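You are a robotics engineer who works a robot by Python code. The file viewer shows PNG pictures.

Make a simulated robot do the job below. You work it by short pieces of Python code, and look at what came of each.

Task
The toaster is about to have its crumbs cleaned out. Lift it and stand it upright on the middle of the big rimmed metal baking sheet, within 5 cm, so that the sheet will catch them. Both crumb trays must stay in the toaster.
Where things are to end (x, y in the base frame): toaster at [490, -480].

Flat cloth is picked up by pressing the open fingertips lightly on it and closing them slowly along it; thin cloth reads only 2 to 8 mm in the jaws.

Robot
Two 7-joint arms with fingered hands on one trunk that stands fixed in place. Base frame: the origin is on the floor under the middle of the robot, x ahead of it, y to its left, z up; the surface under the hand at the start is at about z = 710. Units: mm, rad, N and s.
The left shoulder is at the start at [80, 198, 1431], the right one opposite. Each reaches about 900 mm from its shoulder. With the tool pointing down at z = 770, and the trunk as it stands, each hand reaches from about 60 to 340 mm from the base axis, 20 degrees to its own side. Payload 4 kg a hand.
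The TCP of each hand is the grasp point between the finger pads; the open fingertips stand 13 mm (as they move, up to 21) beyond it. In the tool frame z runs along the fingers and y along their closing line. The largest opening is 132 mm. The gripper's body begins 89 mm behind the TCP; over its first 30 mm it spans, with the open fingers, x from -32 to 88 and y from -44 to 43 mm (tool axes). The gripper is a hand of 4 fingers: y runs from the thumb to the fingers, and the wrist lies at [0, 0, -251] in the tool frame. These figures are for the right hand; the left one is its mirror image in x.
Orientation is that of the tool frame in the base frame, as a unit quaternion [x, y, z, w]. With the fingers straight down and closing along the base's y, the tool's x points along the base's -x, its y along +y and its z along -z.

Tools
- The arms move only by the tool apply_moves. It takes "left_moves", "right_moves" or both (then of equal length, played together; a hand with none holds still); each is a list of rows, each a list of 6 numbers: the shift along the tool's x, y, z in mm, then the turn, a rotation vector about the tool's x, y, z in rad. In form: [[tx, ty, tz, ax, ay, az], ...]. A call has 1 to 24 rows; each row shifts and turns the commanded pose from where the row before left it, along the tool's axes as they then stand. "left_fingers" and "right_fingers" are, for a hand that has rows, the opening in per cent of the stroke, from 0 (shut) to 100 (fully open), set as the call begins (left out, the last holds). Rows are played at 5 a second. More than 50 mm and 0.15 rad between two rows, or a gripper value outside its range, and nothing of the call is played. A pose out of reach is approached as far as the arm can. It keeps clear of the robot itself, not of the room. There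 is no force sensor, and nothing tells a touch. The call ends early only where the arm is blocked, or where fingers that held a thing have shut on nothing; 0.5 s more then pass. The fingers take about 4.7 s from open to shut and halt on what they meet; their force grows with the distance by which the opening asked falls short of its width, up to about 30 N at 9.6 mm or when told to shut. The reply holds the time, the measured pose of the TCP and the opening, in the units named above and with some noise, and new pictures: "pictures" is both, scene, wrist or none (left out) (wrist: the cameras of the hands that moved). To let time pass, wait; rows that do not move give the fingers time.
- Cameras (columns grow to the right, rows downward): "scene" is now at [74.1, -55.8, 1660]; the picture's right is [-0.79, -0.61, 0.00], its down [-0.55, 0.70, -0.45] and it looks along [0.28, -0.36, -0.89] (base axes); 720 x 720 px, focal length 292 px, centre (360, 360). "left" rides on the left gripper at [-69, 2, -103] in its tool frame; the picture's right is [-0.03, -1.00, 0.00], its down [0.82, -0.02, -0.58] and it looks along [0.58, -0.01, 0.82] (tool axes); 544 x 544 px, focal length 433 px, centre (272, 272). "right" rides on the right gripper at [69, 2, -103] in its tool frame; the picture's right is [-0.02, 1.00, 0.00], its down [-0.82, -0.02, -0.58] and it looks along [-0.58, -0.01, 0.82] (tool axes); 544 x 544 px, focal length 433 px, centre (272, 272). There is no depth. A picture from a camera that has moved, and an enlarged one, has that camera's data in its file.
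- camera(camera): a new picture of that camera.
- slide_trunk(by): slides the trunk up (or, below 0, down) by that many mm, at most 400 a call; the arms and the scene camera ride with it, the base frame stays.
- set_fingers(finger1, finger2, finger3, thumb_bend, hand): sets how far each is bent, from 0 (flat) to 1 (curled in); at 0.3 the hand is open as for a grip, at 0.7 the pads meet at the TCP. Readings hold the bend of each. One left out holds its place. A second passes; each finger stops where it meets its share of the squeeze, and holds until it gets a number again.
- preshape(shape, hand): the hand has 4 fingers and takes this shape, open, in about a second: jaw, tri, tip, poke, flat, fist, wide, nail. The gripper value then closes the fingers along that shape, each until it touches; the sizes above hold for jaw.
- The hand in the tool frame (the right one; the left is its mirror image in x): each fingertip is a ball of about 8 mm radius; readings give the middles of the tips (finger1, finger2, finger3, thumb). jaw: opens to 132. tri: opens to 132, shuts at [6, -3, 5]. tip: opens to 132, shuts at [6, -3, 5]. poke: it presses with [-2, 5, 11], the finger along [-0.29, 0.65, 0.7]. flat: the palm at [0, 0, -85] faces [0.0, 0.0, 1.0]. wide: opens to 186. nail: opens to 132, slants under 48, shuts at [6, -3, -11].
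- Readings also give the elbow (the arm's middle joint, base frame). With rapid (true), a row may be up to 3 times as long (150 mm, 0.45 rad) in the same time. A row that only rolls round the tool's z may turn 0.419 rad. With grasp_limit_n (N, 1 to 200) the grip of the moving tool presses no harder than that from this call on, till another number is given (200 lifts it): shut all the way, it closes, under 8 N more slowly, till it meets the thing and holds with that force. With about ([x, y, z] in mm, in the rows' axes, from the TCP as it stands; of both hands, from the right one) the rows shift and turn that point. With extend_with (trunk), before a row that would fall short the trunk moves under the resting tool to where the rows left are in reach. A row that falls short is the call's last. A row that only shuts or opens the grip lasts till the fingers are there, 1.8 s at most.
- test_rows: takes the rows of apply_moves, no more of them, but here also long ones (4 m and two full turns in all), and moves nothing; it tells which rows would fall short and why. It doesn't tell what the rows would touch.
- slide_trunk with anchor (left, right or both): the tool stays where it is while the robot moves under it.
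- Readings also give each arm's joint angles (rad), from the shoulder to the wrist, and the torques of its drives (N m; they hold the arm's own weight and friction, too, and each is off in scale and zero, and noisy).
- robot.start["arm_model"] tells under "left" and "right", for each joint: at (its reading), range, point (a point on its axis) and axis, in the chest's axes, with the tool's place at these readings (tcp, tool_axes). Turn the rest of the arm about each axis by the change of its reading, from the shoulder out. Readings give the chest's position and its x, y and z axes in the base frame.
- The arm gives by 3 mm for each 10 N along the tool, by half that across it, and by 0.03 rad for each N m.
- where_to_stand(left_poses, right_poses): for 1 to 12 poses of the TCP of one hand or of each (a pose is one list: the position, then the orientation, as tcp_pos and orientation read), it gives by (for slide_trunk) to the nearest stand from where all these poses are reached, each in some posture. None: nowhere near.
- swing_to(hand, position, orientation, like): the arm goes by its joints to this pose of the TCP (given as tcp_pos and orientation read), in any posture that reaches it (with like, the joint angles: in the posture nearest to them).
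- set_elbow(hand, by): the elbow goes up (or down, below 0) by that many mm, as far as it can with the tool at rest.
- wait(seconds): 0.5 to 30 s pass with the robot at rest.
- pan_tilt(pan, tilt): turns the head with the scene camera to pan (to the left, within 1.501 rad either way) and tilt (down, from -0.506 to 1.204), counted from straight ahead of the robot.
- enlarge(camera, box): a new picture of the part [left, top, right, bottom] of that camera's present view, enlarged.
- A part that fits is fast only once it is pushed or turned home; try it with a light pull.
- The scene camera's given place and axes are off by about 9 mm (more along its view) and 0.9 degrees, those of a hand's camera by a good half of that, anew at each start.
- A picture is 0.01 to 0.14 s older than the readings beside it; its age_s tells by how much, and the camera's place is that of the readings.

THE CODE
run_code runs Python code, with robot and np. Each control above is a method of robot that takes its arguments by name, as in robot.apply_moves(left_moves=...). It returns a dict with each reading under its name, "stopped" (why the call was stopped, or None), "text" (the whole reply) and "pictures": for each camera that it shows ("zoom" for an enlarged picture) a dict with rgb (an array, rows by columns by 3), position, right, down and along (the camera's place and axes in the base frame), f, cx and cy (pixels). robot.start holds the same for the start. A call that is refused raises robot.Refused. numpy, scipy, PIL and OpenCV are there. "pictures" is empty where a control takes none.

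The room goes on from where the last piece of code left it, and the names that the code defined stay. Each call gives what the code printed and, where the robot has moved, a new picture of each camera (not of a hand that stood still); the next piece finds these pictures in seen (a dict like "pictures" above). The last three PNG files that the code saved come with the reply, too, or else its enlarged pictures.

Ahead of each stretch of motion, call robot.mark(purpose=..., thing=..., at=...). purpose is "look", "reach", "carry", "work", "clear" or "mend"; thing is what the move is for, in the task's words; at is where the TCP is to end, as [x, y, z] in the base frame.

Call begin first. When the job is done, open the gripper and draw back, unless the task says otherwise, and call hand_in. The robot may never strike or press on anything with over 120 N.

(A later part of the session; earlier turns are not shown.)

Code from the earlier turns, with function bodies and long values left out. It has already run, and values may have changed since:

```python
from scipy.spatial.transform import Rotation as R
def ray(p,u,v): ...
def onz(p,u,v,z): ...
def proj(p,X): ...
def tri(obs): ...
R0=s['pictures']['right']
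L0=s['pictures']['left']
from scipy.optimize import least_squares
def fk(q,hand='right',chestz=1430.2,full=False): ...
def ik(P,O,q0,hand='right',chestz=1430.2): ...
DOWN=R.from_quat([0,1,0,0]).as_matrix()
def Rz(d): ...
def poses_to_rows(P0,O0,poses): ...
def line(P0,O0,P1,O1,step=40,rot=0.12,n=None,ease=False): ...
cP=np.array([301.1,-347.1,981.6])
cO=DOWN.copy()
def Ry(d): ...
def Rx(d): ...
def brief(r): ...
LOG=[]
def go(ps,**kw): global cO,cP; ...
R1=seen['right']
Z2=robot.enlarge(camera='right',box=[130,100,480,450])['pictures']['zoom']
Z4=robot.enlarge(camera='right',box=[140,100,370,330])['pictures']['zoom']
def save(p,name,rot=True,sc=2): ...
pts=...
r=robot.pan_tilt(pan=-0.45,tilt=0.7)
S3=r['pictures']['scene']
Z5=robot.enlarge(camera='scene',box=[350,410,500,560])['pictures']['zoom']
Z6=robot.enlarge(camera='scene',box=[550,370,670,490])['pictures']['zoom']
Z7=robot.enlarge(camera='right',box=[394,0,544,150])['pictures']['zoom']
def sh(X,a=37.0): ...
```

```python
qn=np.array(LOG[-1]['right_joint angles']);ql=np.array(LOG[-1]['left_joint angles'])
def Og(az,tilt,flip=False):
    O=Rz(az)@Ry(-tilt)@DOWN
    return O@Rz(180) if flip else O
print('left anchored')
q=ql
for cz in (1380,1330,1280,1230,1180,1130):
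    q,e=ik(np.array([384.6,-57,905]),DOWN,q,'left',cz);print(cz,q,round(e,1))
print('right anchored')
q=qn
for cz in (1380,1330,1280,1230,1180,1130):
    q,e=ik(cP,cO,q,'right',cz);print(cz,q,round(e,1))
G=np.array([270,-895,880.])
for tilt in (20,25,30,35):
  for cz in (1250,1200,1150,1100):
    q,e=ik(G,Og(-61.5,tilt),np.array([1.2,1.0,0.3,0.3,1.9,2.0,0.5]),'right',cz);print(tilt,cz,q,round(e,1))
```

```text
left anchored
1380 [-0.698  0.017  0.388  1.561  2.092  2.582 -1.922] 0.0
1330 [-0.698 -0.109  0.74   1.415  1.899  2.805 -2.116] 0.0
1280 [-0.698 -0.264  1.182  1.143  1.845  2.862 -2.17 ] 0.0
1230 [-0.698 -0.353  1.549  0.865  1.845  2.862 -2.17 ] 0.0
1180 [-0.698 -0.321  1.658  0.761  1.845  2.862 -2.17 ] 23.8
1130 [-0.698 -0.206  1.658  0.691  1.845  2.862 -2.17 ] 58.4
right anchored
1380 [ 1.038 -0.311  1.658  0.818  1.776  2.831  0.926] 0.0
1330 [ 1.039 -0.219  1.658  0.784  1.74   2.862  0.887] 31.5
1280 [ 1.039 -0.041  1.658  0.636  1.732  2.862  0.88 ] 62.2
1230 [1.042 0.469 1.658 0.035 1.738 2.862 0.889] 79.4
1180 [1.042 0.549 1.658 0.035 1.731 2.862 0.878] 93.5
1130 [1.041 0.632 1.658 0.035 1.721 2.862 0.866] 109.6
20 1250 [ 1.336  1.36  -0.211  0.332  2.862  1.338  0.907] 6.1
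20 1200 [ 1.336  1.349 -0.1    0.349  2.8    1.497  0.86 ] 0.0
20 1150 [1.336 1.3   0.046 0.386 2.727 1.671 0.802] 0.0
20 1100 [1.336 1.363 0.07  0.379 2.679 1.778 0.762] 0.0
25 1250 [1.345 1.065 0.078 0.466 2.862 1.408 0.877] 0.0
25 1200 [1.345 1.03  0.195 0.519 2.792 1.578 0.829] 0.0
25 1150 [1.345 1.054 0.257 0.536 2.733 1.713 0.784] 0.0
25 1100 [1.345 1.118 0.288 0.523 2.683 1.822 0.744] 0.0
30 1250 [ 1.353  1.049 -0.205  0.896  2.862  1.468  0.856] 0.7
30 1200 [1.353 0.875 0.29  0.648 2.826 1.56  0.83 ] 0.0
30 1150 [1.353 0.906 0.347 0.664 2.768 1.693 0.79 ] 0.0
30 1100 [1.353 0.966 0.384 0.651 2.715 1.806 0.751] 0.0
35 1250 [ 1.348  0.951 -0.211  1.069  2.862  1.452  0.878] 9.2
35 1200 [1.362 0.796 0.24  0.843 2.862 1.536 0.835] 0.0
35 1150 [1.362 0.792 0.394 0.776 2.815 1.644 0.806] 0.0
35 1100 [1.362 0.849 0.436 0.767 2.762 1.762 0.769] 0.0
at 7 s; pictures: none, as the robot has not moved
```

```python
print('table edge',[onz(R0,*uv,708)[:2] for uv in [(312,0),(512,236)]],[onz(L0,*uv,708)[:2] for uv in [(380,0),(512,175)]])
lP=np.array([384.6,-57.1,904.9]);lO=DOWN.copy()
LP1=np.array([300,-50,985.]);LO1=Og(-74,28,True)
print(LO1)
P2=np.array([228,-785,1160.]);O2=Og(-62,11)
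n=18
pl=line(lP,lO,LP1,LO1,n=n,ease=True);pr=line(cP,cO,P2,O2,n=n,ease=True)
q=ql
for P,O in pl[2::3]:
    q,e=ik(P,O,q,'left',1433);print('L',q,round(e,1),fk(q,'left',1433,True)[2][3])
q=qn
for P,O in pr[2::3]:
    q,e=ik(P,O,q,'right',1433);print('R',q,round(e,1))
print(np.abs(np.array(poses_to_rows(lP,lO,pl))).max(0))
try: print(robot.test_rows(right_moves=poses_to_rows(cP,cO,pr),left_moves=poses_to_rows(lP,lO,pl))['text'])
except Exception as e: print(e)
# carry options
for azf in (-53.5,36.5,-143.5):
    print('carry to',azf)
    q,e=ik(G,Og(-61.5,22),np.array([1.2,1.0,0.3,0.3,2.5,2.0,0.5]),'right',1225);print(q,e)
    up=G+[0,0,70]
    for P,O in [(up,Og(-61.5,22))]+line(up,Og(-61.5,22),[490,-480,950],Og(azf,22),n=5)+[(np.array([490,-480,882]),Og(azf,22))]:
        q,e=ik(P,O,q,'right',1225);print(q,round(e,1),fk(q,'right',1225,True)[2][3])
```

```text
table edge [array([ 252.782, -316.592]), array([ 458.292, -110.574])] [array([ 438.747, -118.563]), array([ 332.99 , -233.508])]
[[ 0.243 -0.961  0.129]
 [-0.849 -0.276 -0.451]
 [ 0.469  0.    -0.883]]
L [-0.671  0.051  0.196  1.617  2.33   2.356 -1.549] 0.0 [ 146.239  145.957 1111.361]
L [-0.631 -0.004  0.193  1.727  2.406  2.387 -1.259] 0.0 [ 133.439  159.446 1106.993]
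L [-0.593 -0.086  0.177  1.878  2.528  2.349 -0.855] 0.0 [ 110.391  178.011 1101.809]
L [-0.577 -0.184  0.152  2.04   2.658  2.239 -0.395] 0.0 [  79.966  198.529 1099.004]
L [-0.592 -0.275  0.128  2.174  2.743  2.105  0.023] 0.0 [  51.335  217.781 1100.065]
L [-0.625 -0.336  0.11   2.26   2.773  2.004  0.319] 0.0 [  32.89   232.452 1102.851]
R [ 1.085 -0.22   1.374  0.972  1.941  2.665  0.966] 0.0
R [ 1.149 -0.08   1.313  0.888  2.016  2.603  0.856] 0.0
R [1.216 0.101 1.215 0.788 2.111 2.524 0.736] 0.0
R [1.275 0.299 1.088 0.687 2.211 2.435 0.628] 0.0
R [1.319 0.481 0.954 0.599 2.301 2.348 0.547] 0.0
R [1.345 0.614 0.846 0.537 2.365 2.28  0.497] 0.0
[5.345 4.825 5.318 0.032 0.024 0.129]
every row is in reach
left fingertips at the last pose, as now bent (base frame): [[224.0, -56.0, 972.0], [233.0, -87.0, 989.0], [375.0, -46.0, 989.0], [366.0, -15.0, 972.0]]
right fingertips at the last pose, as now bent (base frame): [[285.0, -734.0, 1150.0], [301.0, -766.0, 1157.0], [171.0, -835.0, 1157.0], [154.0, -804.0, 1150.0]]
carry to -53.5
[1.34  1.198 0.025 0.374 2.827 1.456 0.869] 0.005821453249835639
[1.34  1.167 0.2   0.395 2.739 1.666 0.802] 0.0 [ 154.828 -513.966 1160.429]
[1.235 0.671 0.618 0.736 2.539 2.021 0.728] 0.0 [ 171.057 -456.766 1081.518]
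[1.103 0.379 0.842 0.933 2.39  2.212 0.714] 0.0 [ 184.704 -403.716 1045.267]
[0.941 0.163 0.992 1.074 2.254 2.341 0.742] 0.0 [ 195.2   -354.485 1024.689]
[0.748 0.017 1.088 1.167 2.126 2.43  0.811] 0.0 [ 203.977 -311.366 1013.906]
[ 0.531 -0.053  1.135  1.204  2.006  2.492  0.914] 0.0 [ 214.819 -275.618 1010.328]
[ 0.531 -0.087  0.949  1.296  2.175  2.26   1.098] 0.0 [ 197.702 -265.568  975.936]
carry to 36.5
[1.34  1.198 0.025 0.374 2.827 1.456 0.869] 0.005821453249835639
[1.34  1.167 0.2   0.395 2.739 1.666 0.802] 0.0 [ 154.828 -513.966 1160.429]
[1.283 0.717 0.622 0.641 2.667 2.02  0.395] 0.0 [ 160.238 -466.899 1094.94 ]
[1.204 0.462 0.87  0.733 2.624 2.238 0.056] 0.0 [ 168.434 -426.555 1070.033]
[ 1.098  0.278  1.068  0.749  2.579  2.401 -0.247] 0.0 [ 179.362 -390.424 1061.419]
[ 0.96   0.157  1.226  0.706  2.536  2.517 -0.511] 0.0 [ 193.614 -358.62  1063.275]
[ 0.793  0.112  1.328  0.618  2.502  2.587 -0.734] 0.0 [ 213.323 -331.835 1072.11 ]
[ 0.793  0.055  1.18   0.714  2.644  2.381 -0.622] 0.0 [ 206.024 -324.423 1036.049]
carry to -143.5
[1.34  1.198 0.025 0.374 2.827 1.456 0.869] 0.005821453249835639
[1.34  1.167 0.2   0.395 2.739 1.666 0.802] 0.0 [ 154.828 -513.966 1160.429]
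[1.183 0.68  0.587 0.769 2.395 2.035 1.049] 0.0 [ 184.803 -452.454 1078.623]
[0.995 0.462 0.764 0.902 2.078 2.28  1.301] 0.0 [ 213.597 -402.003 1052.051]
[0.794 0.358 0.899 0.879 1.761 2.529 1.531] 0.0 [ 241.035 -360.266 1050.234]
[0.604 0.339 1.041 0.684 1.48  2.789 1.754] 0.0 [ 267.444 -325.642 1070.293]
[0.438 0.432 1.193 0.278 1.462 2.862 2.185] 0.0 [ 293.812 -296.594 1117.653]
[0.438 0.375 0.957 0.522 1.611 2.709 2.346] 0.0 [ 291.264 -295.4   1064.241]
at 7 s; pictures: scene
```

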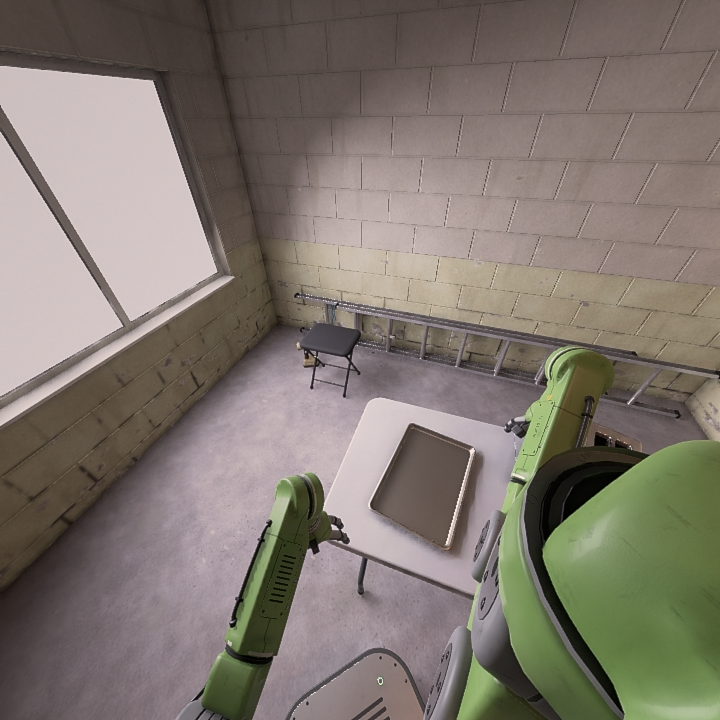

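```python
LP1=np.array([285,-60,985.]);LO1=Og(-73,28,True)
pl=line(lP,lO,LP1,LO1,n=n,ease=True)
t=robot.test_rows(right_moves=poses_to_rows(cP,cO,pr),left_moves=poses_to_rows(lP,lO,pl))['text'];print(t)
if t.startswith('every row'):
    robot.mark(purpose='reach',thing='toaster',at=list(P2))
    r=go(pr,left_moves=poses_to_rows(lP,lO,pl));lP,lO=LP1,LO1
```

```text
every row is in reach
left fingertips at the last pose, as now bent (base frame): [[209.0, -68.0, 972.0], [219.0, -98.0, 989.0], [360.0, -55.0, 989.0], [351.0, -24.0, 972.0]]
right fingertips at the last pose, as now bent (base frame): [[285.0, -734.0, 1150.0], [301.0, -766.0, 1157.0], [171.0, -835.0, 1157.0], [154.0, -804.0, 1150.0]]
clock 11.4
stopped None
right_tcp_pos [225.6, -784.9, 1157.8]
right_orientation [0.515, 0.852, -0.049, 0.079]
right_opening 132.0
right_bend [0.3, 0.3, 0.3, 0.3]
right_fingertips [[17.8, 73.8, 4.9], [-17.9, 74.6, 4.2], [-17.6, -73.7, 4.6], [18.2, -74.1, 5.9]]
right_joint angles [1.346, 0.592, 0.885, 0.52, 2.356, 2.286, 0.494]
right_joint torques [-0.15, 17.97, 8.78, 7.59, 0.03, -0.09, 0.11]
right_elbow [138.9, -456.0, 1311.3]
left_tcp_pos [284.4, -59.9, 984.3]
chest position [1.9, -3.2, 1433.3]
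err [-2.4  0.1 -2.2] [ 0.004  0.005 -0.005]
at 11 s; pictures: scene, right, left
```

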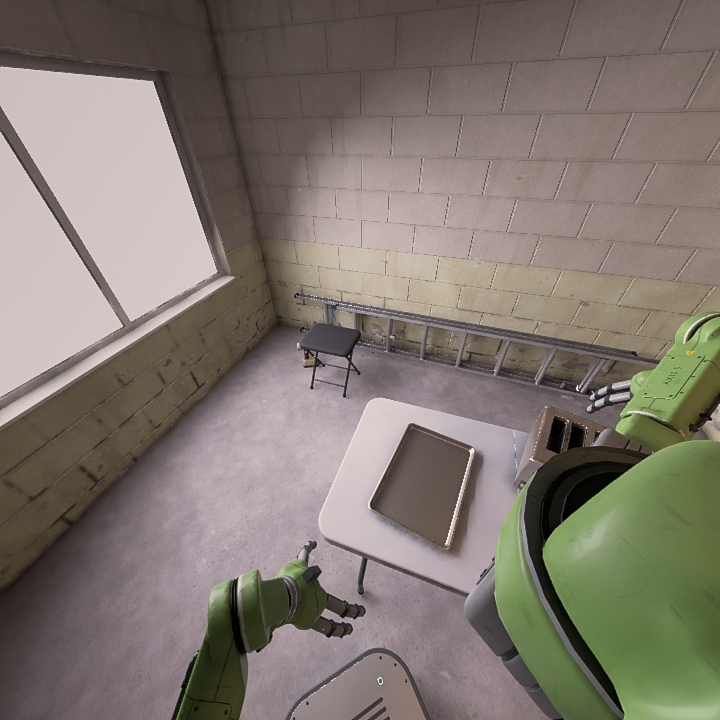

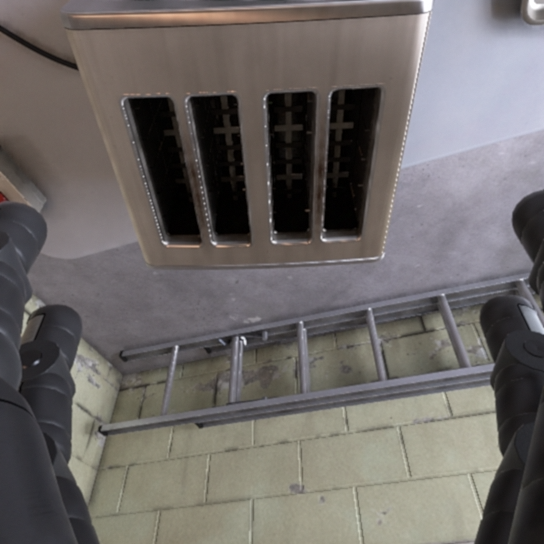

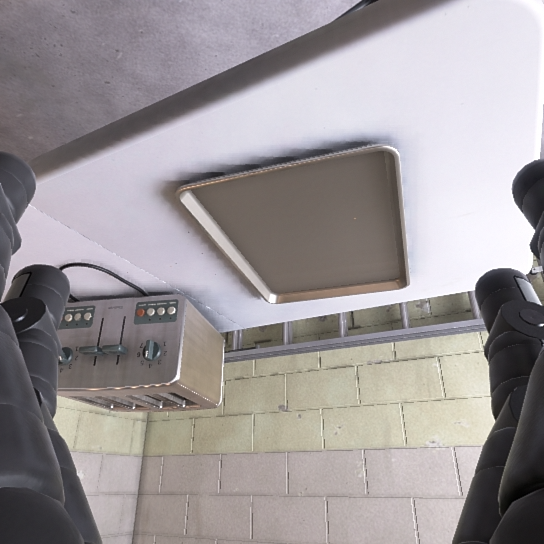

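```python
R2=seen['right'];L2=seen['left']
Z8=robot.enlarge(camera='right',box=[105,20,405,320])['pictures']['zoom']
Z9=robot.enlarge(camera='left',box=[50,245,240,435])['pictures']['zoom']
Z10=robot.enlarge(camera='scene',box=[500,360,640,500])['pictures']['zoom']
def gam(p,g=0.55): return (255*(p['rgb']/255.)**g)
save(gam(Z8),'a.png',False);save(Z9,'b.png');save(Z10,'c.png',False,1)
```

```text
at 11 s; pictures: a.png, b.png, c.png
```

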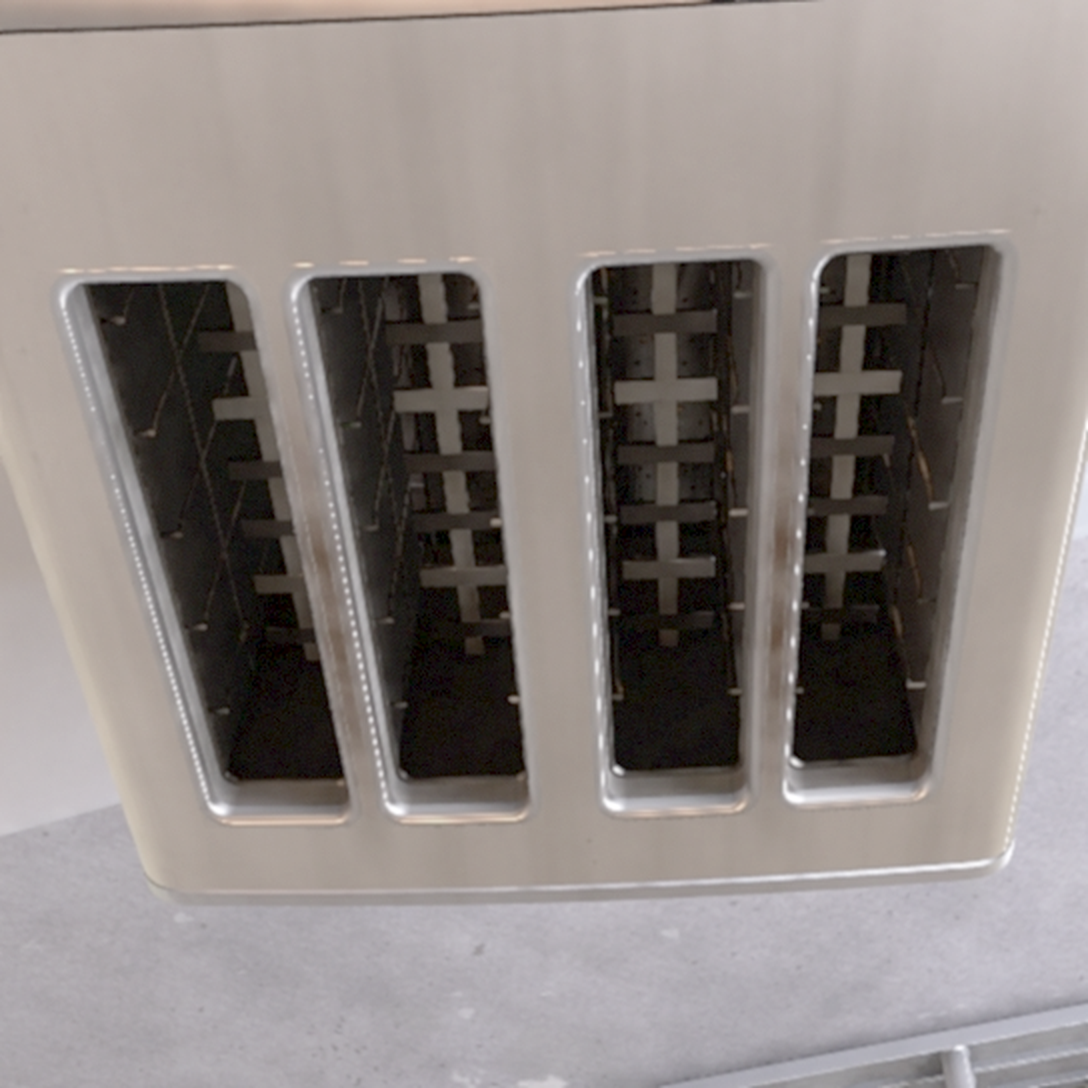

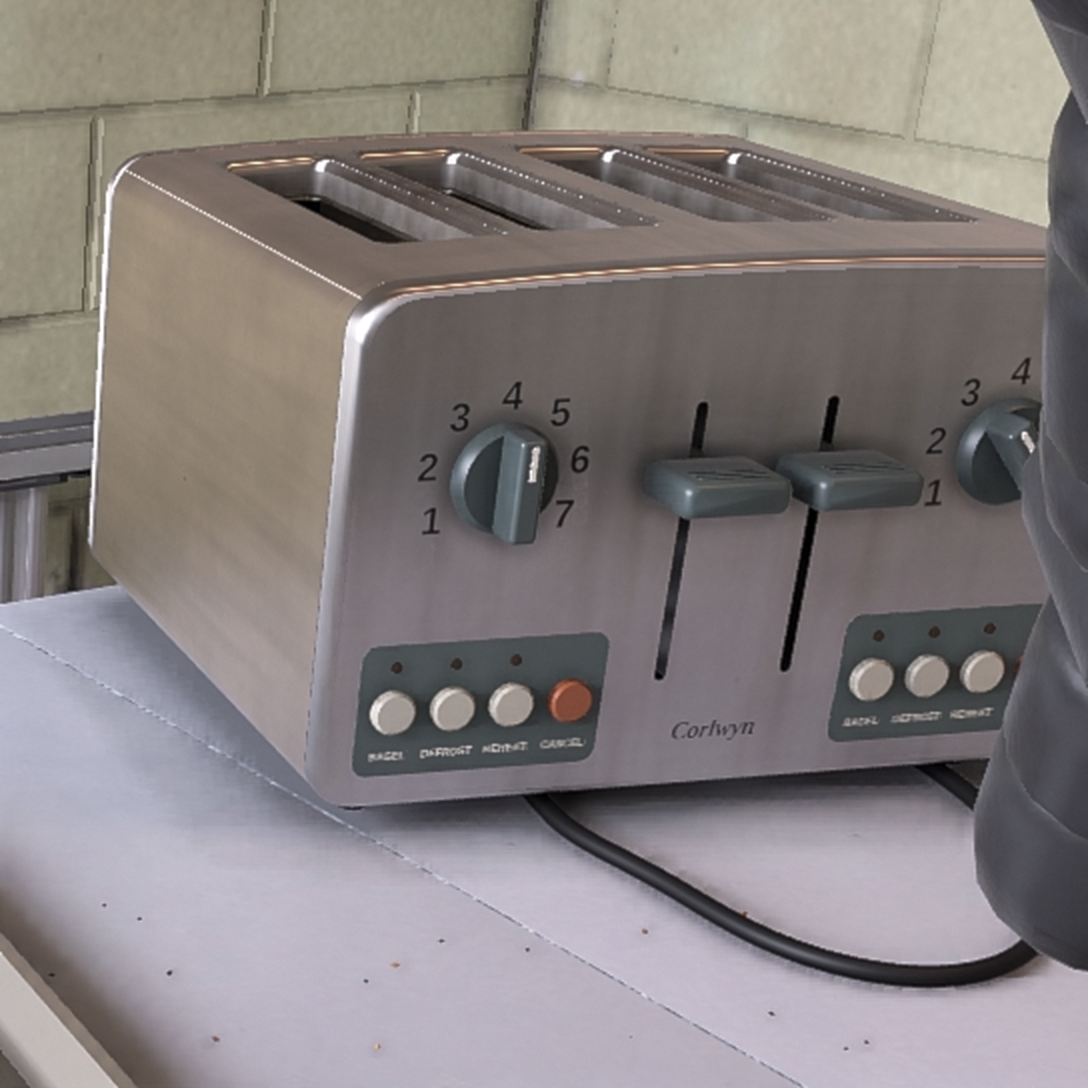

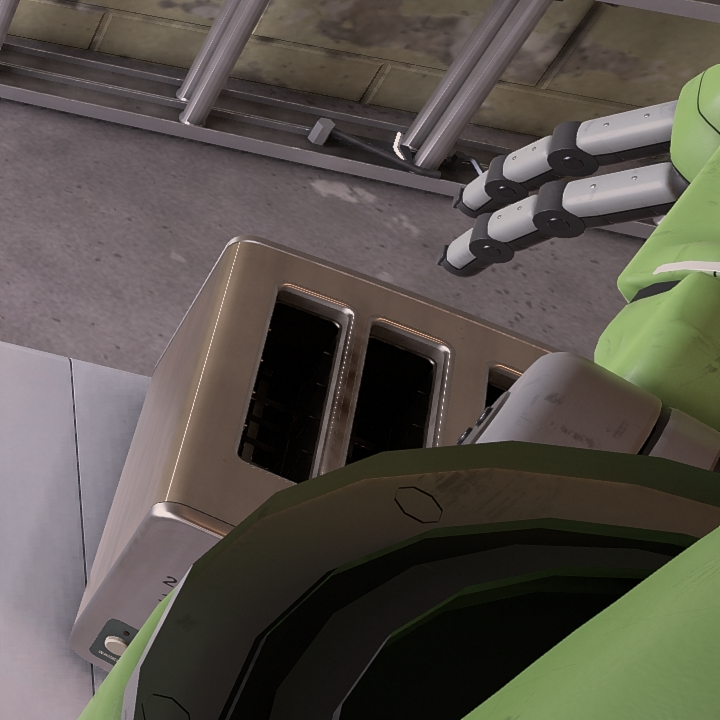

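```python
p8={'s4 FR':(53,270),'s4 FL':(245,266),'s4 BR':(213,828),'s4 BL':(358,826),'s3 FR':(283,264),'s3 FL':(484,259),'s3 BR':(387,826),'s3 BL':(535,822),
's2 FR':(574,255),'s2 FL':(777,244),'s2 BR':(601,818),'s2 BL':(756,813),'s1 FR':(813,242),'s1 FL':(1016,230),'s1 BR':(780,809),'s1 BL':(930,801)}
T={}
for k,(u,v) in p8.items():
    X,e=tri([(Z8,u/2,v/2),(Z2,pts[k][0]/2,pts[k][1]/2)]);T[k]=X;print(k,X,e)
C=np.mean(list(T.values()),0);d=np.mean([T[k] for k in T if ' B' in k],0)-np.mean([T[k] for k in T if ' F' in k],0)
w=np.mean([T[k] for k in T if 's1' in k],0)-np.mean([T[k] for k in T if 's4' in k],0)
az=np.degrees(np.arctan2(d[1],d[0]));print(C,d,az,w,np.degrees(np.arctan2(w[1],w[0])))
def tl(X): return Rz(az).T@(X-np.r_[C[:2],0])
for k in T: print(k,tl(T[k]))
def f9(u,v): return (Z9,544-u/2,544-v/2)
def f4(u,v): return (Z4,544-u/2,544-v/2)
for nm,a,b in [('cancel',f9(571,702),f4(437,655)),('bagel',f9(395,714),f4(233,795)),('4',f9(513,396),f4(299,464)),('track bot',f9(660,680),f4(527,574)),('track top',f9(703,402),f4(536,337)),('corner bot',f9(322,806),f4(155,884)),('crumb',f9(645,931),f4(612,990)),('crumb2',f9(744,913),f4(705,886)),('top',f9(358,318),f4(55,480))]:
    X,e=tri([a,b]);print(nm,X,tl(X),e)
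for uv in [(62,10),(66,29),(430,13),(433,0),(148,266),(384,259)]: print(uv,tl(onz(R2,*uv,C[2]-10)))
```

```text
s4 FR [ 143.567 -891.533  907.468] [array([-0.7, -0.6]), array([0.4, 0.1])]
s4 FL [ 180.673 -871.564  908.72 ] [array([-0.8, -0.9]), array([0.6, 0.2])]
s4 BR [  219.918 -1038.051   904.984] [array([-2.4, -2.7]), array([2.1, 1.1])]
s4 BL [  255.516 -1010.654   912.788] [array([-3.2, -4. ]), array([3. , 1.7])]
s3 FR [ 188.508 -868.18   907.959] [array([0.3, 0.3]), array([-0.3, -0.1])]
s3 FL [ 226.191 -846.867  909.596] [array([-1. , -1.2]), array([0.8, 0.3])]
s3 BR [  266.17  -1015.661   904.226] [array([-1.8, -2.2]), array([1.7, 0.9])]
s3 BL [ 301.791 -988.923  910.863] [array([-2.3, -3. ]), array([2.3, 1.4])]
s2 FR [ 244.093 -838.808  906.883] [array([-0.2, -0.3]), array([0.2, 0. ])]
s2 FL [ 281.629 -816.804  907.977] [array([-0.8, -1.1]), array([0.7, 0.3])]
s2 BR [ 322.19  -985.685  903.933] [array([-1. , -1.3]), array([1. , 0.6])]
s2 BL [ 357.25  -958.083  910.238] [array([-2.4, -3.4]), array([2.7, 1.7])]
s1 FR [ 289.858 -814.152  905.47 ] [array([0.3, 0.4]), array([-0.4, -0.2])]
s1 FL [ 327.648 -792.701  904.609] [array([-0.2, -0.3]), array([0.2, 0. ])]
s1 BR [ 368.192 -960.142  903.078] [array([-0.8, -1.1]), array([0.9, 0.5])]
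s1 BL [ 403.373 -935.578  906.772] [array([-0.9, -1.3]), array([1. , 0.6])]
[ 273.535 -914.587  907.223] [  76.529 -144.021   -0.225] -62.014948029146055 [147.349  77.307  -3.508] 27.683903023594358
s4 FR [ -81.345 -103.954  907.468]
s4 FL [-81.567 -61.815 908.72 ]
s4 BR [  83.868 -105.283  904.984]
s4 BL [ 76.379 -60.991 912.788]
s3 FR [-80.878 -53.309 907.959]
s3 FL [-82.017 -10.031 909.596]
s3 BR [ 85.8   -53.933 904.226]
s3 BL [ 78.903  -9.93  910.863]
s2 FR [-80.734   9.559 906.883]
s2 FL [-82.551  53.031 907.977]
s2 BR [ 85.616   9.603 903.933]
s2 BL [ 77.693  53.515 910.238]
s1 FR [-81.031  61.542 905.47 ]
s1 FL [-82.242 104.978 904.609]
s1 BR [ 84.645  62.212 903.078]
s1 BL [ 79.462 104.806 906.772]
cancel [ 249.917 -779.379  742.946] [-130.481   42.589  742.946] [array([-3.4, -0. ]), array([ 4.1, -1.1])]
bagel [ 305.569 -747.671  742.712] [-132.367  106.612  742.712] [array([-2.1, -0.2]), array([ 2.7, -0.7])]
4 [ 281.542 -766.393  847.104] [-127.108   76.609  847.104] [array([-4.1, -0.1]), array([ 5.5, -1.3])]
track bot [ 222.537 -797.17   748.166] [-127.618   10.061  748.166] [array([-3.3,  0.1]), array([ 3.8, -1.1])]
track top [ 223.148 -797.291  843.481] [-127.224   10.544  843.481] [array([-5.2,  0.5]), array([ 6.4, -1.9])]
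corner bot [ 327.481 -745.734  707.115] [-123.795  126.87   707.115] [array([0.4, 0. ]), array([-0.6,  0. ])]
crumb [ 217.128 -701.668  698.801] [-214.491   50.098  698.801] [array([-3.1, -0. ]), array([ 3.5, -1. ])]
crumb2 [ 187.302 -725.134  699.316] [-207.764   12.749  699.316] [array([-3.5,  0.1]), array([ 3.9, -1.1])]
top [ 331.368 -752.318  870.38 ] [-116.158  127.213  870.38 ] [array([-3.4, -0.4]), array([ 5.1, -1. ])]
(62, 10) [-138.152 -131.408  897.223]
(66, 29) [-125.895 -133.125  897.223]
(430, 13) [-128.268  131.178  897.223]
(433, 0) [-136.377  131.406  897.223]
(148, 266) [ 119.793 -130.847  897.223]
(384, 259) [117.158 136.377 897.223]
at 11 s; pictures: none, as the robot has not moved
```

```python
def hires(cam,k=4,rows=None):
    N=720 if cam=='scene' else 544;t=N//k
    base=dict(robot.camera(camera=cam)['pictures'][cam]);big=np.zeros((N*k,N*k,3),np.uint8)
    for j in (rows or range(k)):
        for i in range(k):
            z=robot.enlarge(camera=cam,box=[i*t,j*t,(i+1)*t,(j+1)*t])['pictures']['zoom']
            big[j*N:(j+1)*N,i*N:(i+1)*N]=z['rgb']
    base.update(rgb=big,f=z['f'],cx=z['cx']+i*N,cy=z['cy']+j*N);return base
HL2=hires('left',4,[0,1,2,3]);HR2=hires('right',4,[0,1]);print(HL2['f'],HL2['cx'],HL2['cy'])
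robot.mark(purpose='reach',thing='toaster',at=[228,-785,958])
r=robot.slide_trunk(by=-200);brief(r);LOG.append(r)
save(HL2['rgb'][500:1700,600:1800],'a.png',False,1)
```

```text
1730.5 1088.0 1088.0
clock 14.2
stopped None
right_tcp_pos [225.2, -783.9, 959.5]
right_orientation [0.516, 0.852, -0.05, 0.079]
right_opening 132.0
right_bend [0.3, 0.3, 0.3, 0.3]
right_fingertips [[17.8, 73.8, 4.9], [-17.9, 74.6, 4.2], [-17.6, -73.7, 4.6], [18.2, -74.1, 5.9]]
right_joint angles [1.347, 0.592, 0.913, 0.49, 2.361, 2.278, 0.499]
right_joint torques [0.15, 17.79, 8.4, 7.66, 0.12, -0.2, 0.1]
right_elbow [138.7, -454.3, 1116.5]
left_tcp_pos [283.9, -59.7, 785.5]
chest position [0.9, -2.0, 1230.3]
at 14 s; pictures: scene, right, left, a.png
```

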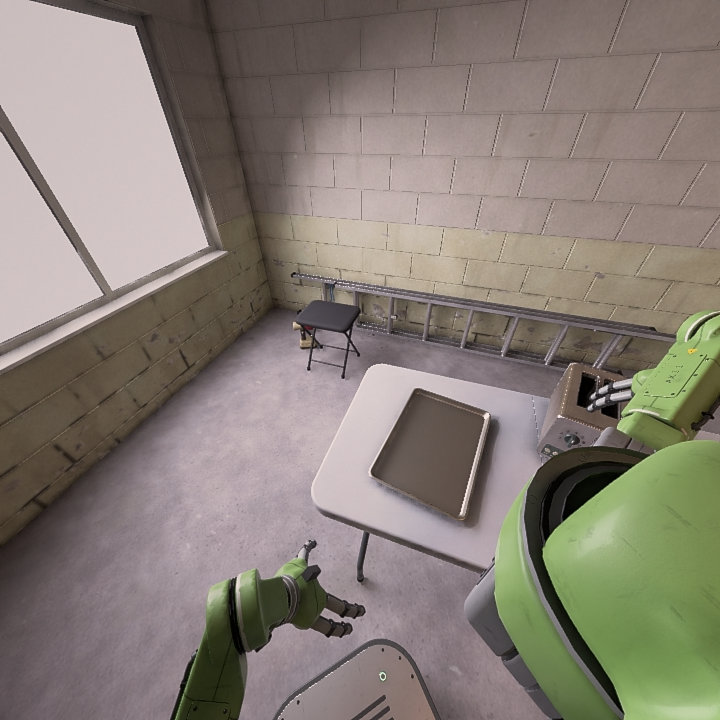

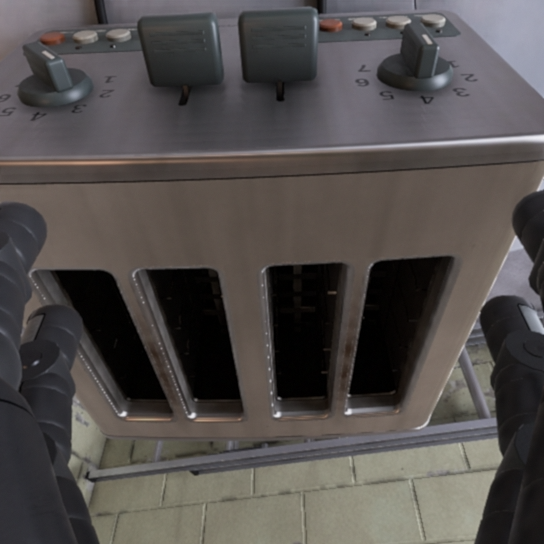

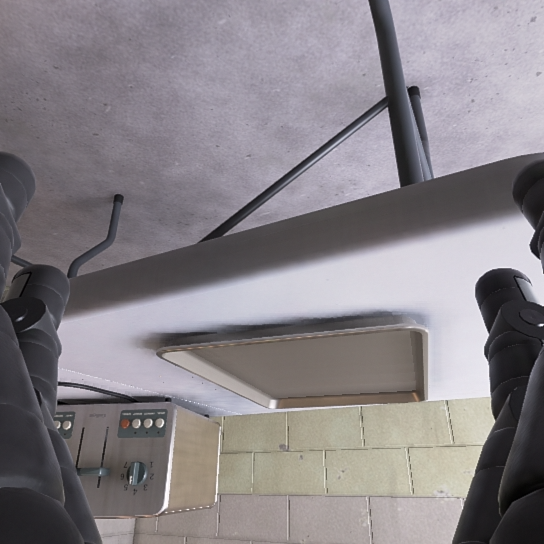

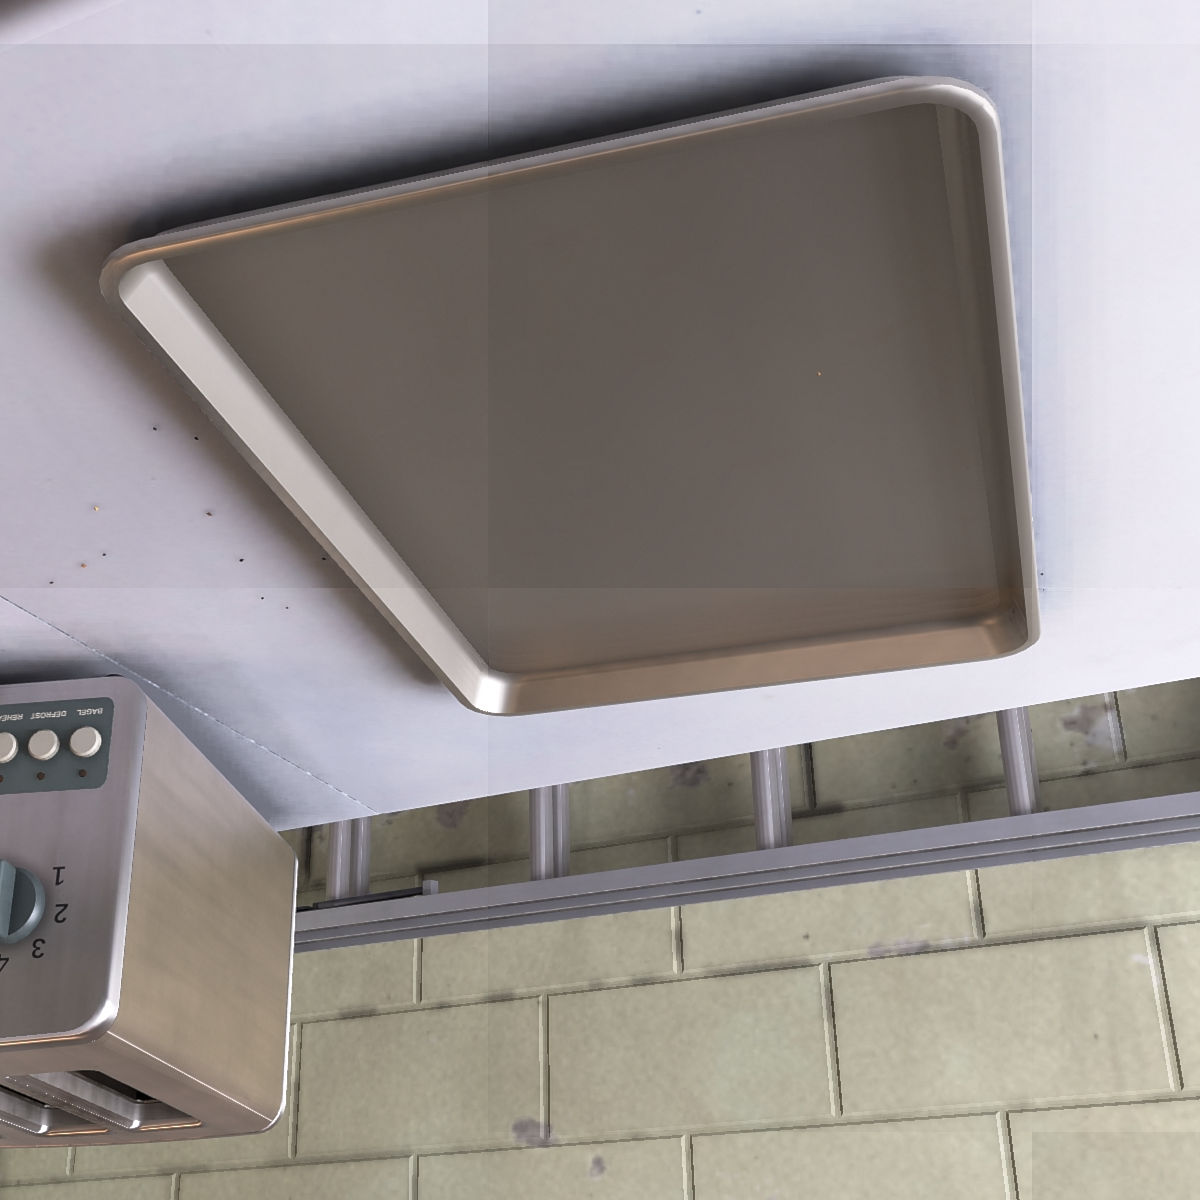

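```python
R3=seen['right'];L3=seen['left'];S4=seen['scene']
HL3=hires('left',4,[2,3]);HR3=hires('right',2)
Z11=robot.enlarge(camera='left',box=[145,365,235,455])['pictures']['zoom']
save(HR3,'a.png',False,1);save(HL3['rgb'][1200:2176,200:1800],'b.png',False,1);save(Z11,'c.png',True,2)
```

```text
at 14 s; pictures: a.png, b.png, c.png
```

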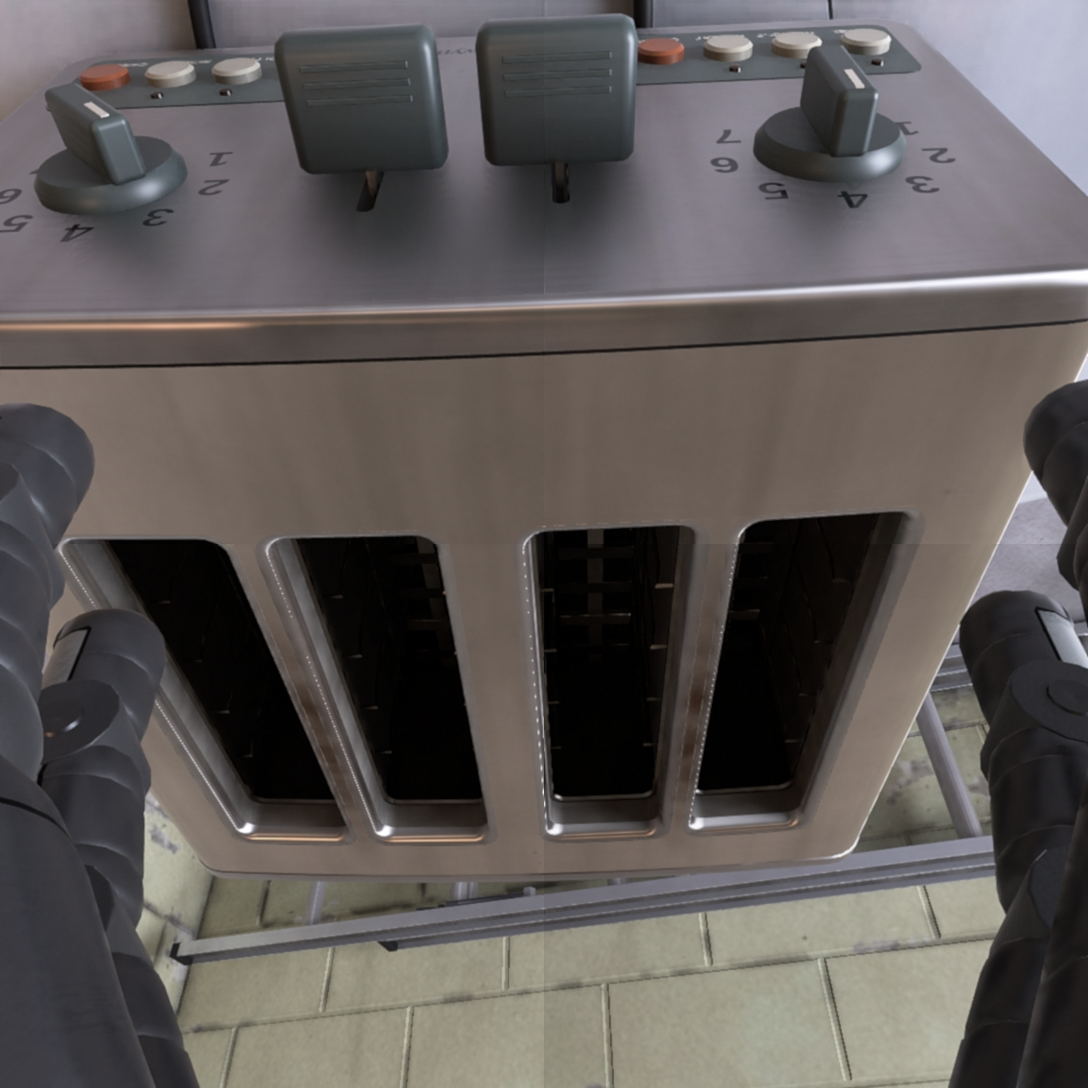

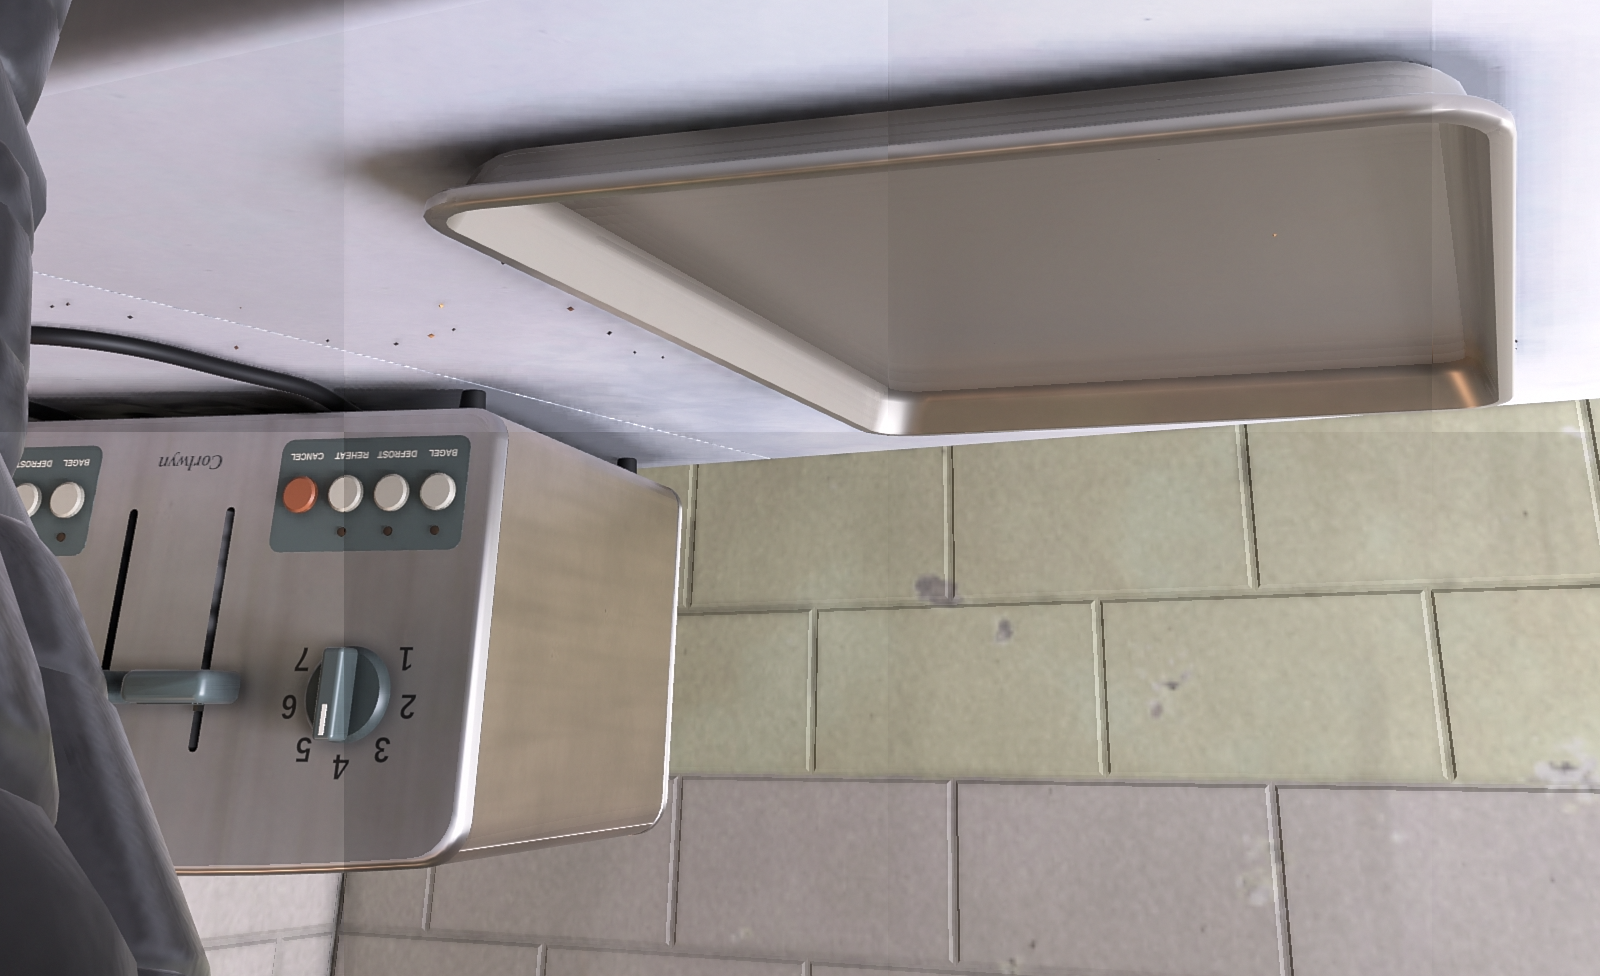

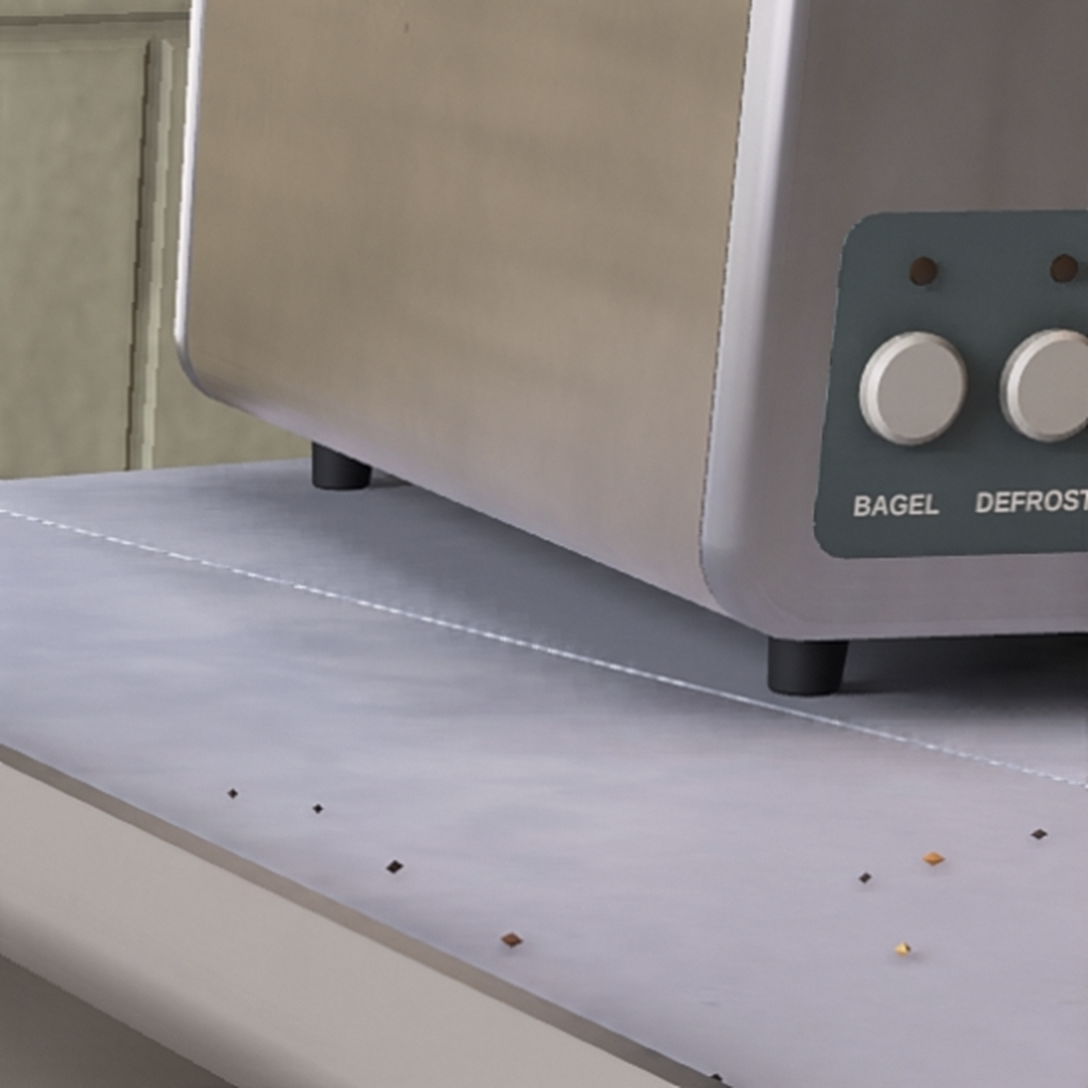

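```python
views={'R0':(R0,'r'),'Z2':(Z2,'r'),'Z4':(Z4,'r'),'Z7':(Z7,'r'),'Z8':(Z8,'r'),'HR3':(HR3,'r'),'HL2':(HL2,'l'),'Z9':(Z9,'l'),'HL3':(HL3,'l'),'Z5':(Z5,'s'),'Z10':(Z10,'s')}
F9=lambda u,v:('Z9',544-u/2,544-v/2);F4=lambda u,v:('Z4',544-u/2,544-v/2)
tab={'a':[('R0',63.5,93),('HL2',755,928),('Z5',577,542)],'b':[('R0',66.5,113.5),('HL2',796,938),('Z5',561,518)],
'c':[('R0',5,132.5),('HL2',810,1014),('HL3',771,1508),('Z5',611,458)],'d':[('HL2',696,1008),('HL3',641,1506)],
'e':[('HL2',841,1060),('HL3',809,1533),('Z5',630,408)],'f':[('HL2',862,1098),('HL3',834.5,1552),('Z5',651,367)],
'g':[('HL2',887,1107),('HL3',862.5,1557),('Z5',645,348)],'h':[('HL2',1419,874),('HL3',1475,1435),('Z5',252,330)],
'i':[('HL2',704,1054),('HL3',654,1529),('Z5',678,474)],'j':[F9(645,931),F4(612,990),('HL3',436,1547),('Z2',172.5,32)]}
free={'cancel':[F9(571,702),F4(437,655),('HL3',498,1695),('HR3',660,45),('Z2',229,141)],'bagel':[F9(395,714),F4(233,795),('HL3',636,1692),('HR3',866,35),('Z2',296.5,95.5)],
'4':[F9(513,396),F4(299,464),('HL3',541,1967),('HR3',853,200),('Z2',274.5,205)],'ttl':[F9(703,402),F4(536,337),('HL3',392,1952),('HR3',562,203),('Z2',197,246.5)],
'ttr':[F9(834,396),F4(684,247),('HR3',364,212),('Z2',148,276)],'tbl':[F9(660,680),F4(527,574),('HL3',431,1707)],'4r':[F9(1021,371),F4(882,114),('HR3',77,233)]}
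p3={'s4 FL':(226,537),'s3 FR':(256,535),'s3 FL':(441,530),'s3 BR':(375,843),'s3 BL':(493,843),'s2 FR':(519,529),'s2 FL':(701,519),'s2 BR':(544,840),'s2 BL':(659,837),'s1 FR':(738,517),'s1 FL':(928,507),'s1 BR':(683,835),'s1 BL':(796,829),'s4 BR':(240,841),'s4 BL':(356,843)}
p10={'s1 BL':(281,280),'s1 BR':(357,306),'s2 BL':(373,314),'s2 BR':(456,343),'s1 FL':(234,460)}
for k in p3:
    free[k]=[('HR3',*p3[k]),('Z8',p8[k][0]/2,p8[k][1]/2)]+([] if 'BL' in k else [('Z2',pts[k][0]/2,pts[k][1]/2)])+([('Z10',*p10[k])] if k in p10 else [])
# sheet edges: (view,u,v,level,axis,sign)
E=[('Z5',276,76,'o',0,1),('Z5',91,446,'o',0,1),('Z5',489,652,'o',0,-1),('Z5',604,205,'o',0,-1),('Z5',588,173,'o',1,-1),('Z5',310,65,'o',1,-1),('Z5',104,484,'o',1,1),('Z5',450,669,'o',1,1),
('Z5',462,636,'f',0,-1),('Z5',577,213,'f',0,-1),('Z5',120,460,'f',0,1),
('Z7',40,0,'o',0,-1),('Z7',298,372,'o',0,-1),('Z7',544,274,'o',1,-1),('Z7',380,377,'o',1,-1),('Z7',119,0,'f',0,-1),('Z7',310,296,'f',0,-1),('Z7',360,302,'f',1,-1),('Z7',544,166,'f',1,-1),
('R0',20,201,'o',0,-1),('R0',176,55,'o',0,-1),('R0',217,60,'o',1,1),('R0',370,265,'o',1,1),('R0',365,287,'o',0,1),('R0',130,416,'o',0,1),('R0',37,209,'f',0,-1),('R0',188,75,'f',0,-1),('R0',210,77,'f',1,1),('R0',352,259,'f',1,1),
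('HL2',1600,630,'o',0,1),('HL2',1640,1128,'o',0,1),('HL2',706,801,'o',0,-1),('HL2',1065,1204,'o',0,-1),('HL2',1130,1215,'o',1,-1),('HL2',1595,1160,'o',1,-1),('HL2',764,760,'f',0,-1),('HL2',1085,1162,'f',0,-1),('HL2',1537,604,'f',0,1),('HL2',1598,1085,'f',0,1),
('HL2',721,797,'i',0,-1),('HL2',1072,1200,'i',0,-1),('HL2',1581,640,'i',0,1),('HL2',1628,1130,'i',0,1),
('HL3',1717,1335,'o',0,1),('HL3',1712,1598,'o',0,1),('HL3',640,1428,'o',0,-1),('HL3',1063,1632,'o',0,-1),('HL3',1110,1635,'o',1,-1),('HL3',1680,1608,'o',1,-1),('HL3',755,1403,'f',0,-1),('HL3',1085,1590,'f',0,-1),('HL3',1638,1324,'f',0,1),('HL3',1666,1550,'f',0,1),
('HL3',652,1426,'i',0,-1),('HL3',1070,1630,'i',0,-1),('HL3',1690,1340,'i',0,1),('HL3',1698,1598,'i',0,1),('HL3',700,1383,'o',1,1),('HL3',1620,1298,'o',1,1)]
vn=list(views);ci={'r':0,'l':1,'s':2}
def corr(p,m,e=np.zeros(6)):
    A=np.array([p['right'],p['down'],p['along']]).T
    q=dict(p);q['position']=p['position']+A@(m[:3]+e[:3]);B=A@R.from_rotvec(m[3:]+e[3:]).as_matrix()
    q['right'],q['down'],q['along']=B.T;return q
x0=np.r_[np.zeros(18+6*len(vn)),710,490,-480,36,25,134,194,118,178,128]
n0=len(x0)
for o in tab.values(): x0=np.r_[x0,tri([(views[a][0],u,v) for a,u,v in o])[0][:2]]
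for o in free.values(): x0=np.r_[x0,tri([(views[a][0],u,v) for a,u,v in o])[0]]
def unpack(x):
    M=x[:18].reshape(3,6);Ee=x[18:18+6*len(vn)].reshape(-1,6)
    V={a:corr(views[a][0],M[ci[views[a][1]]],Ee[i]) for i,a in enumerate(vn)}
    g=x[n0-10:n0];P={};i=n0
    for k in tab: P[k]=np.r_[x[i:i+2],g[0]+0.7];i+=2
    for k in free: P[k]=x[i:i+3];i+=3
    return M,Ee,V,g,P
def res(x):
    M,Ee,V,g,P=unpack(x);o=[]
    for j,(a,b) in enumerate([(3,.006),(3,.006),(6,.011)]): o+=list(M[j,:3]/a)+list(M[j,3:]/b)
    o+=list((Ee[:,:3]/0.7).ravel())+list((Ee[:,3:]/0.002).ravel());o.append((g[0]-710)/5)
    for k,ob in {**tab,**free}.items():
        for a,u,v in ob: o+=list((proj(V[a],P[k])-[u,v])/V[a]['f']/(0.003 if k[0]=='s' else 0.0012))
    for a,u,v,l,ax,sg in E:
        z=g[0]+{'o':g[4]-1.5,'i':g[4],'f':1}[l];hw={'o':g[5:7],'f':g[7:9],'i':[g[9],0]}[l][ax]
        B=Rz(g[3]);p0=np.array([g[1],g[2],z])+B[:,ax]*hw*sg;dl=B[:,1-ax]
        oo,dd=ray(V[a],u,v);nn=np.cross(p0-oo,dl);o.append(dd@nn/np.linalg.norm(nn)/0.002)
    return np.array(o)
z=least_squares(res,x0,loss='soft_l1',x_scale='jac',max_nfev=30)
M,Ee,V,g,P=unpack(z.x);print(z.cost,len(z.fun));print(M);print('table,cx,cy,yaw,h,ow,ol,fw,fl,iw',g)
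ks=[k for k in P if k[0]=='s' and k[1] in '23']
C=np.mean([P[k] for k in ks],0);d=np.mean([P[k] for k in ks if ' B' in k],0)-np.mean([P[k] for k in ks if ' F' in k],0);az=np.degrees(np.arctan2(d[1],d[0]));print(C,az)
for k in free: print(k,tl(P[k]))
```

```text
51.546893095207935 358
[[-2.215 -7.405 -0.489  0.007  0.005  0.001]
 [ 1.289  1.853 -0.532 -0.005 -0.002  0.012]
 [ 1.901 -0.732  2.474  0.003 -0.001  0.008]]
table,cx,cy,yaw,h,ow,ol,fw,fl,iw [ 707.981  486.698 -479.743   35.799   17.084  135.449  196.149  119.86   180.852  129.796]
[ 274.328 -915.05   892.495] -61.64291540998679
cancel [-149.673   53.903  753.792]
bagel [-150.103  115.646  753.42 ]
4 [-146.34    86.37   855.737]
ttl [-145.909   22.179  850.856]
ttr [-145.404  -22.974  850.711]
tbl [-145.932   22.094  757.815]
4r [-145.225  -87.293  855.954]
s4 FL [-84.701 -62.248 893.585]
s3 FR [-84.569 -54.637 893.109]
s3 FL [-84.715  -9.486 893.59 ]
s3 BR [ 85.083 -54.989 891.259]
s3 BL [ 84.33   -9.601 892.897]
s2 FR [-84.074   9.888 893.013]
s2 FL [-84.822  54.235 892.335]
s2 BR [ 84.64    9.959 891.781]
s2 BL [ 84.128  54.631 891.974]
s1 FR [-84.3    63.198 891.39 ]
s1 FL [-85.94 108.31 891.64]
s1 BR [ 84.088  63.478 891.03 ]
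s1 BL [ 83.766 107.17  889.887]
s4 BR [  84.855 -107.99   889.582]
s4 BL [ 85.384 -62.887 891.21 ]
at 14 s; pictures: none, as the robot has not moved
```

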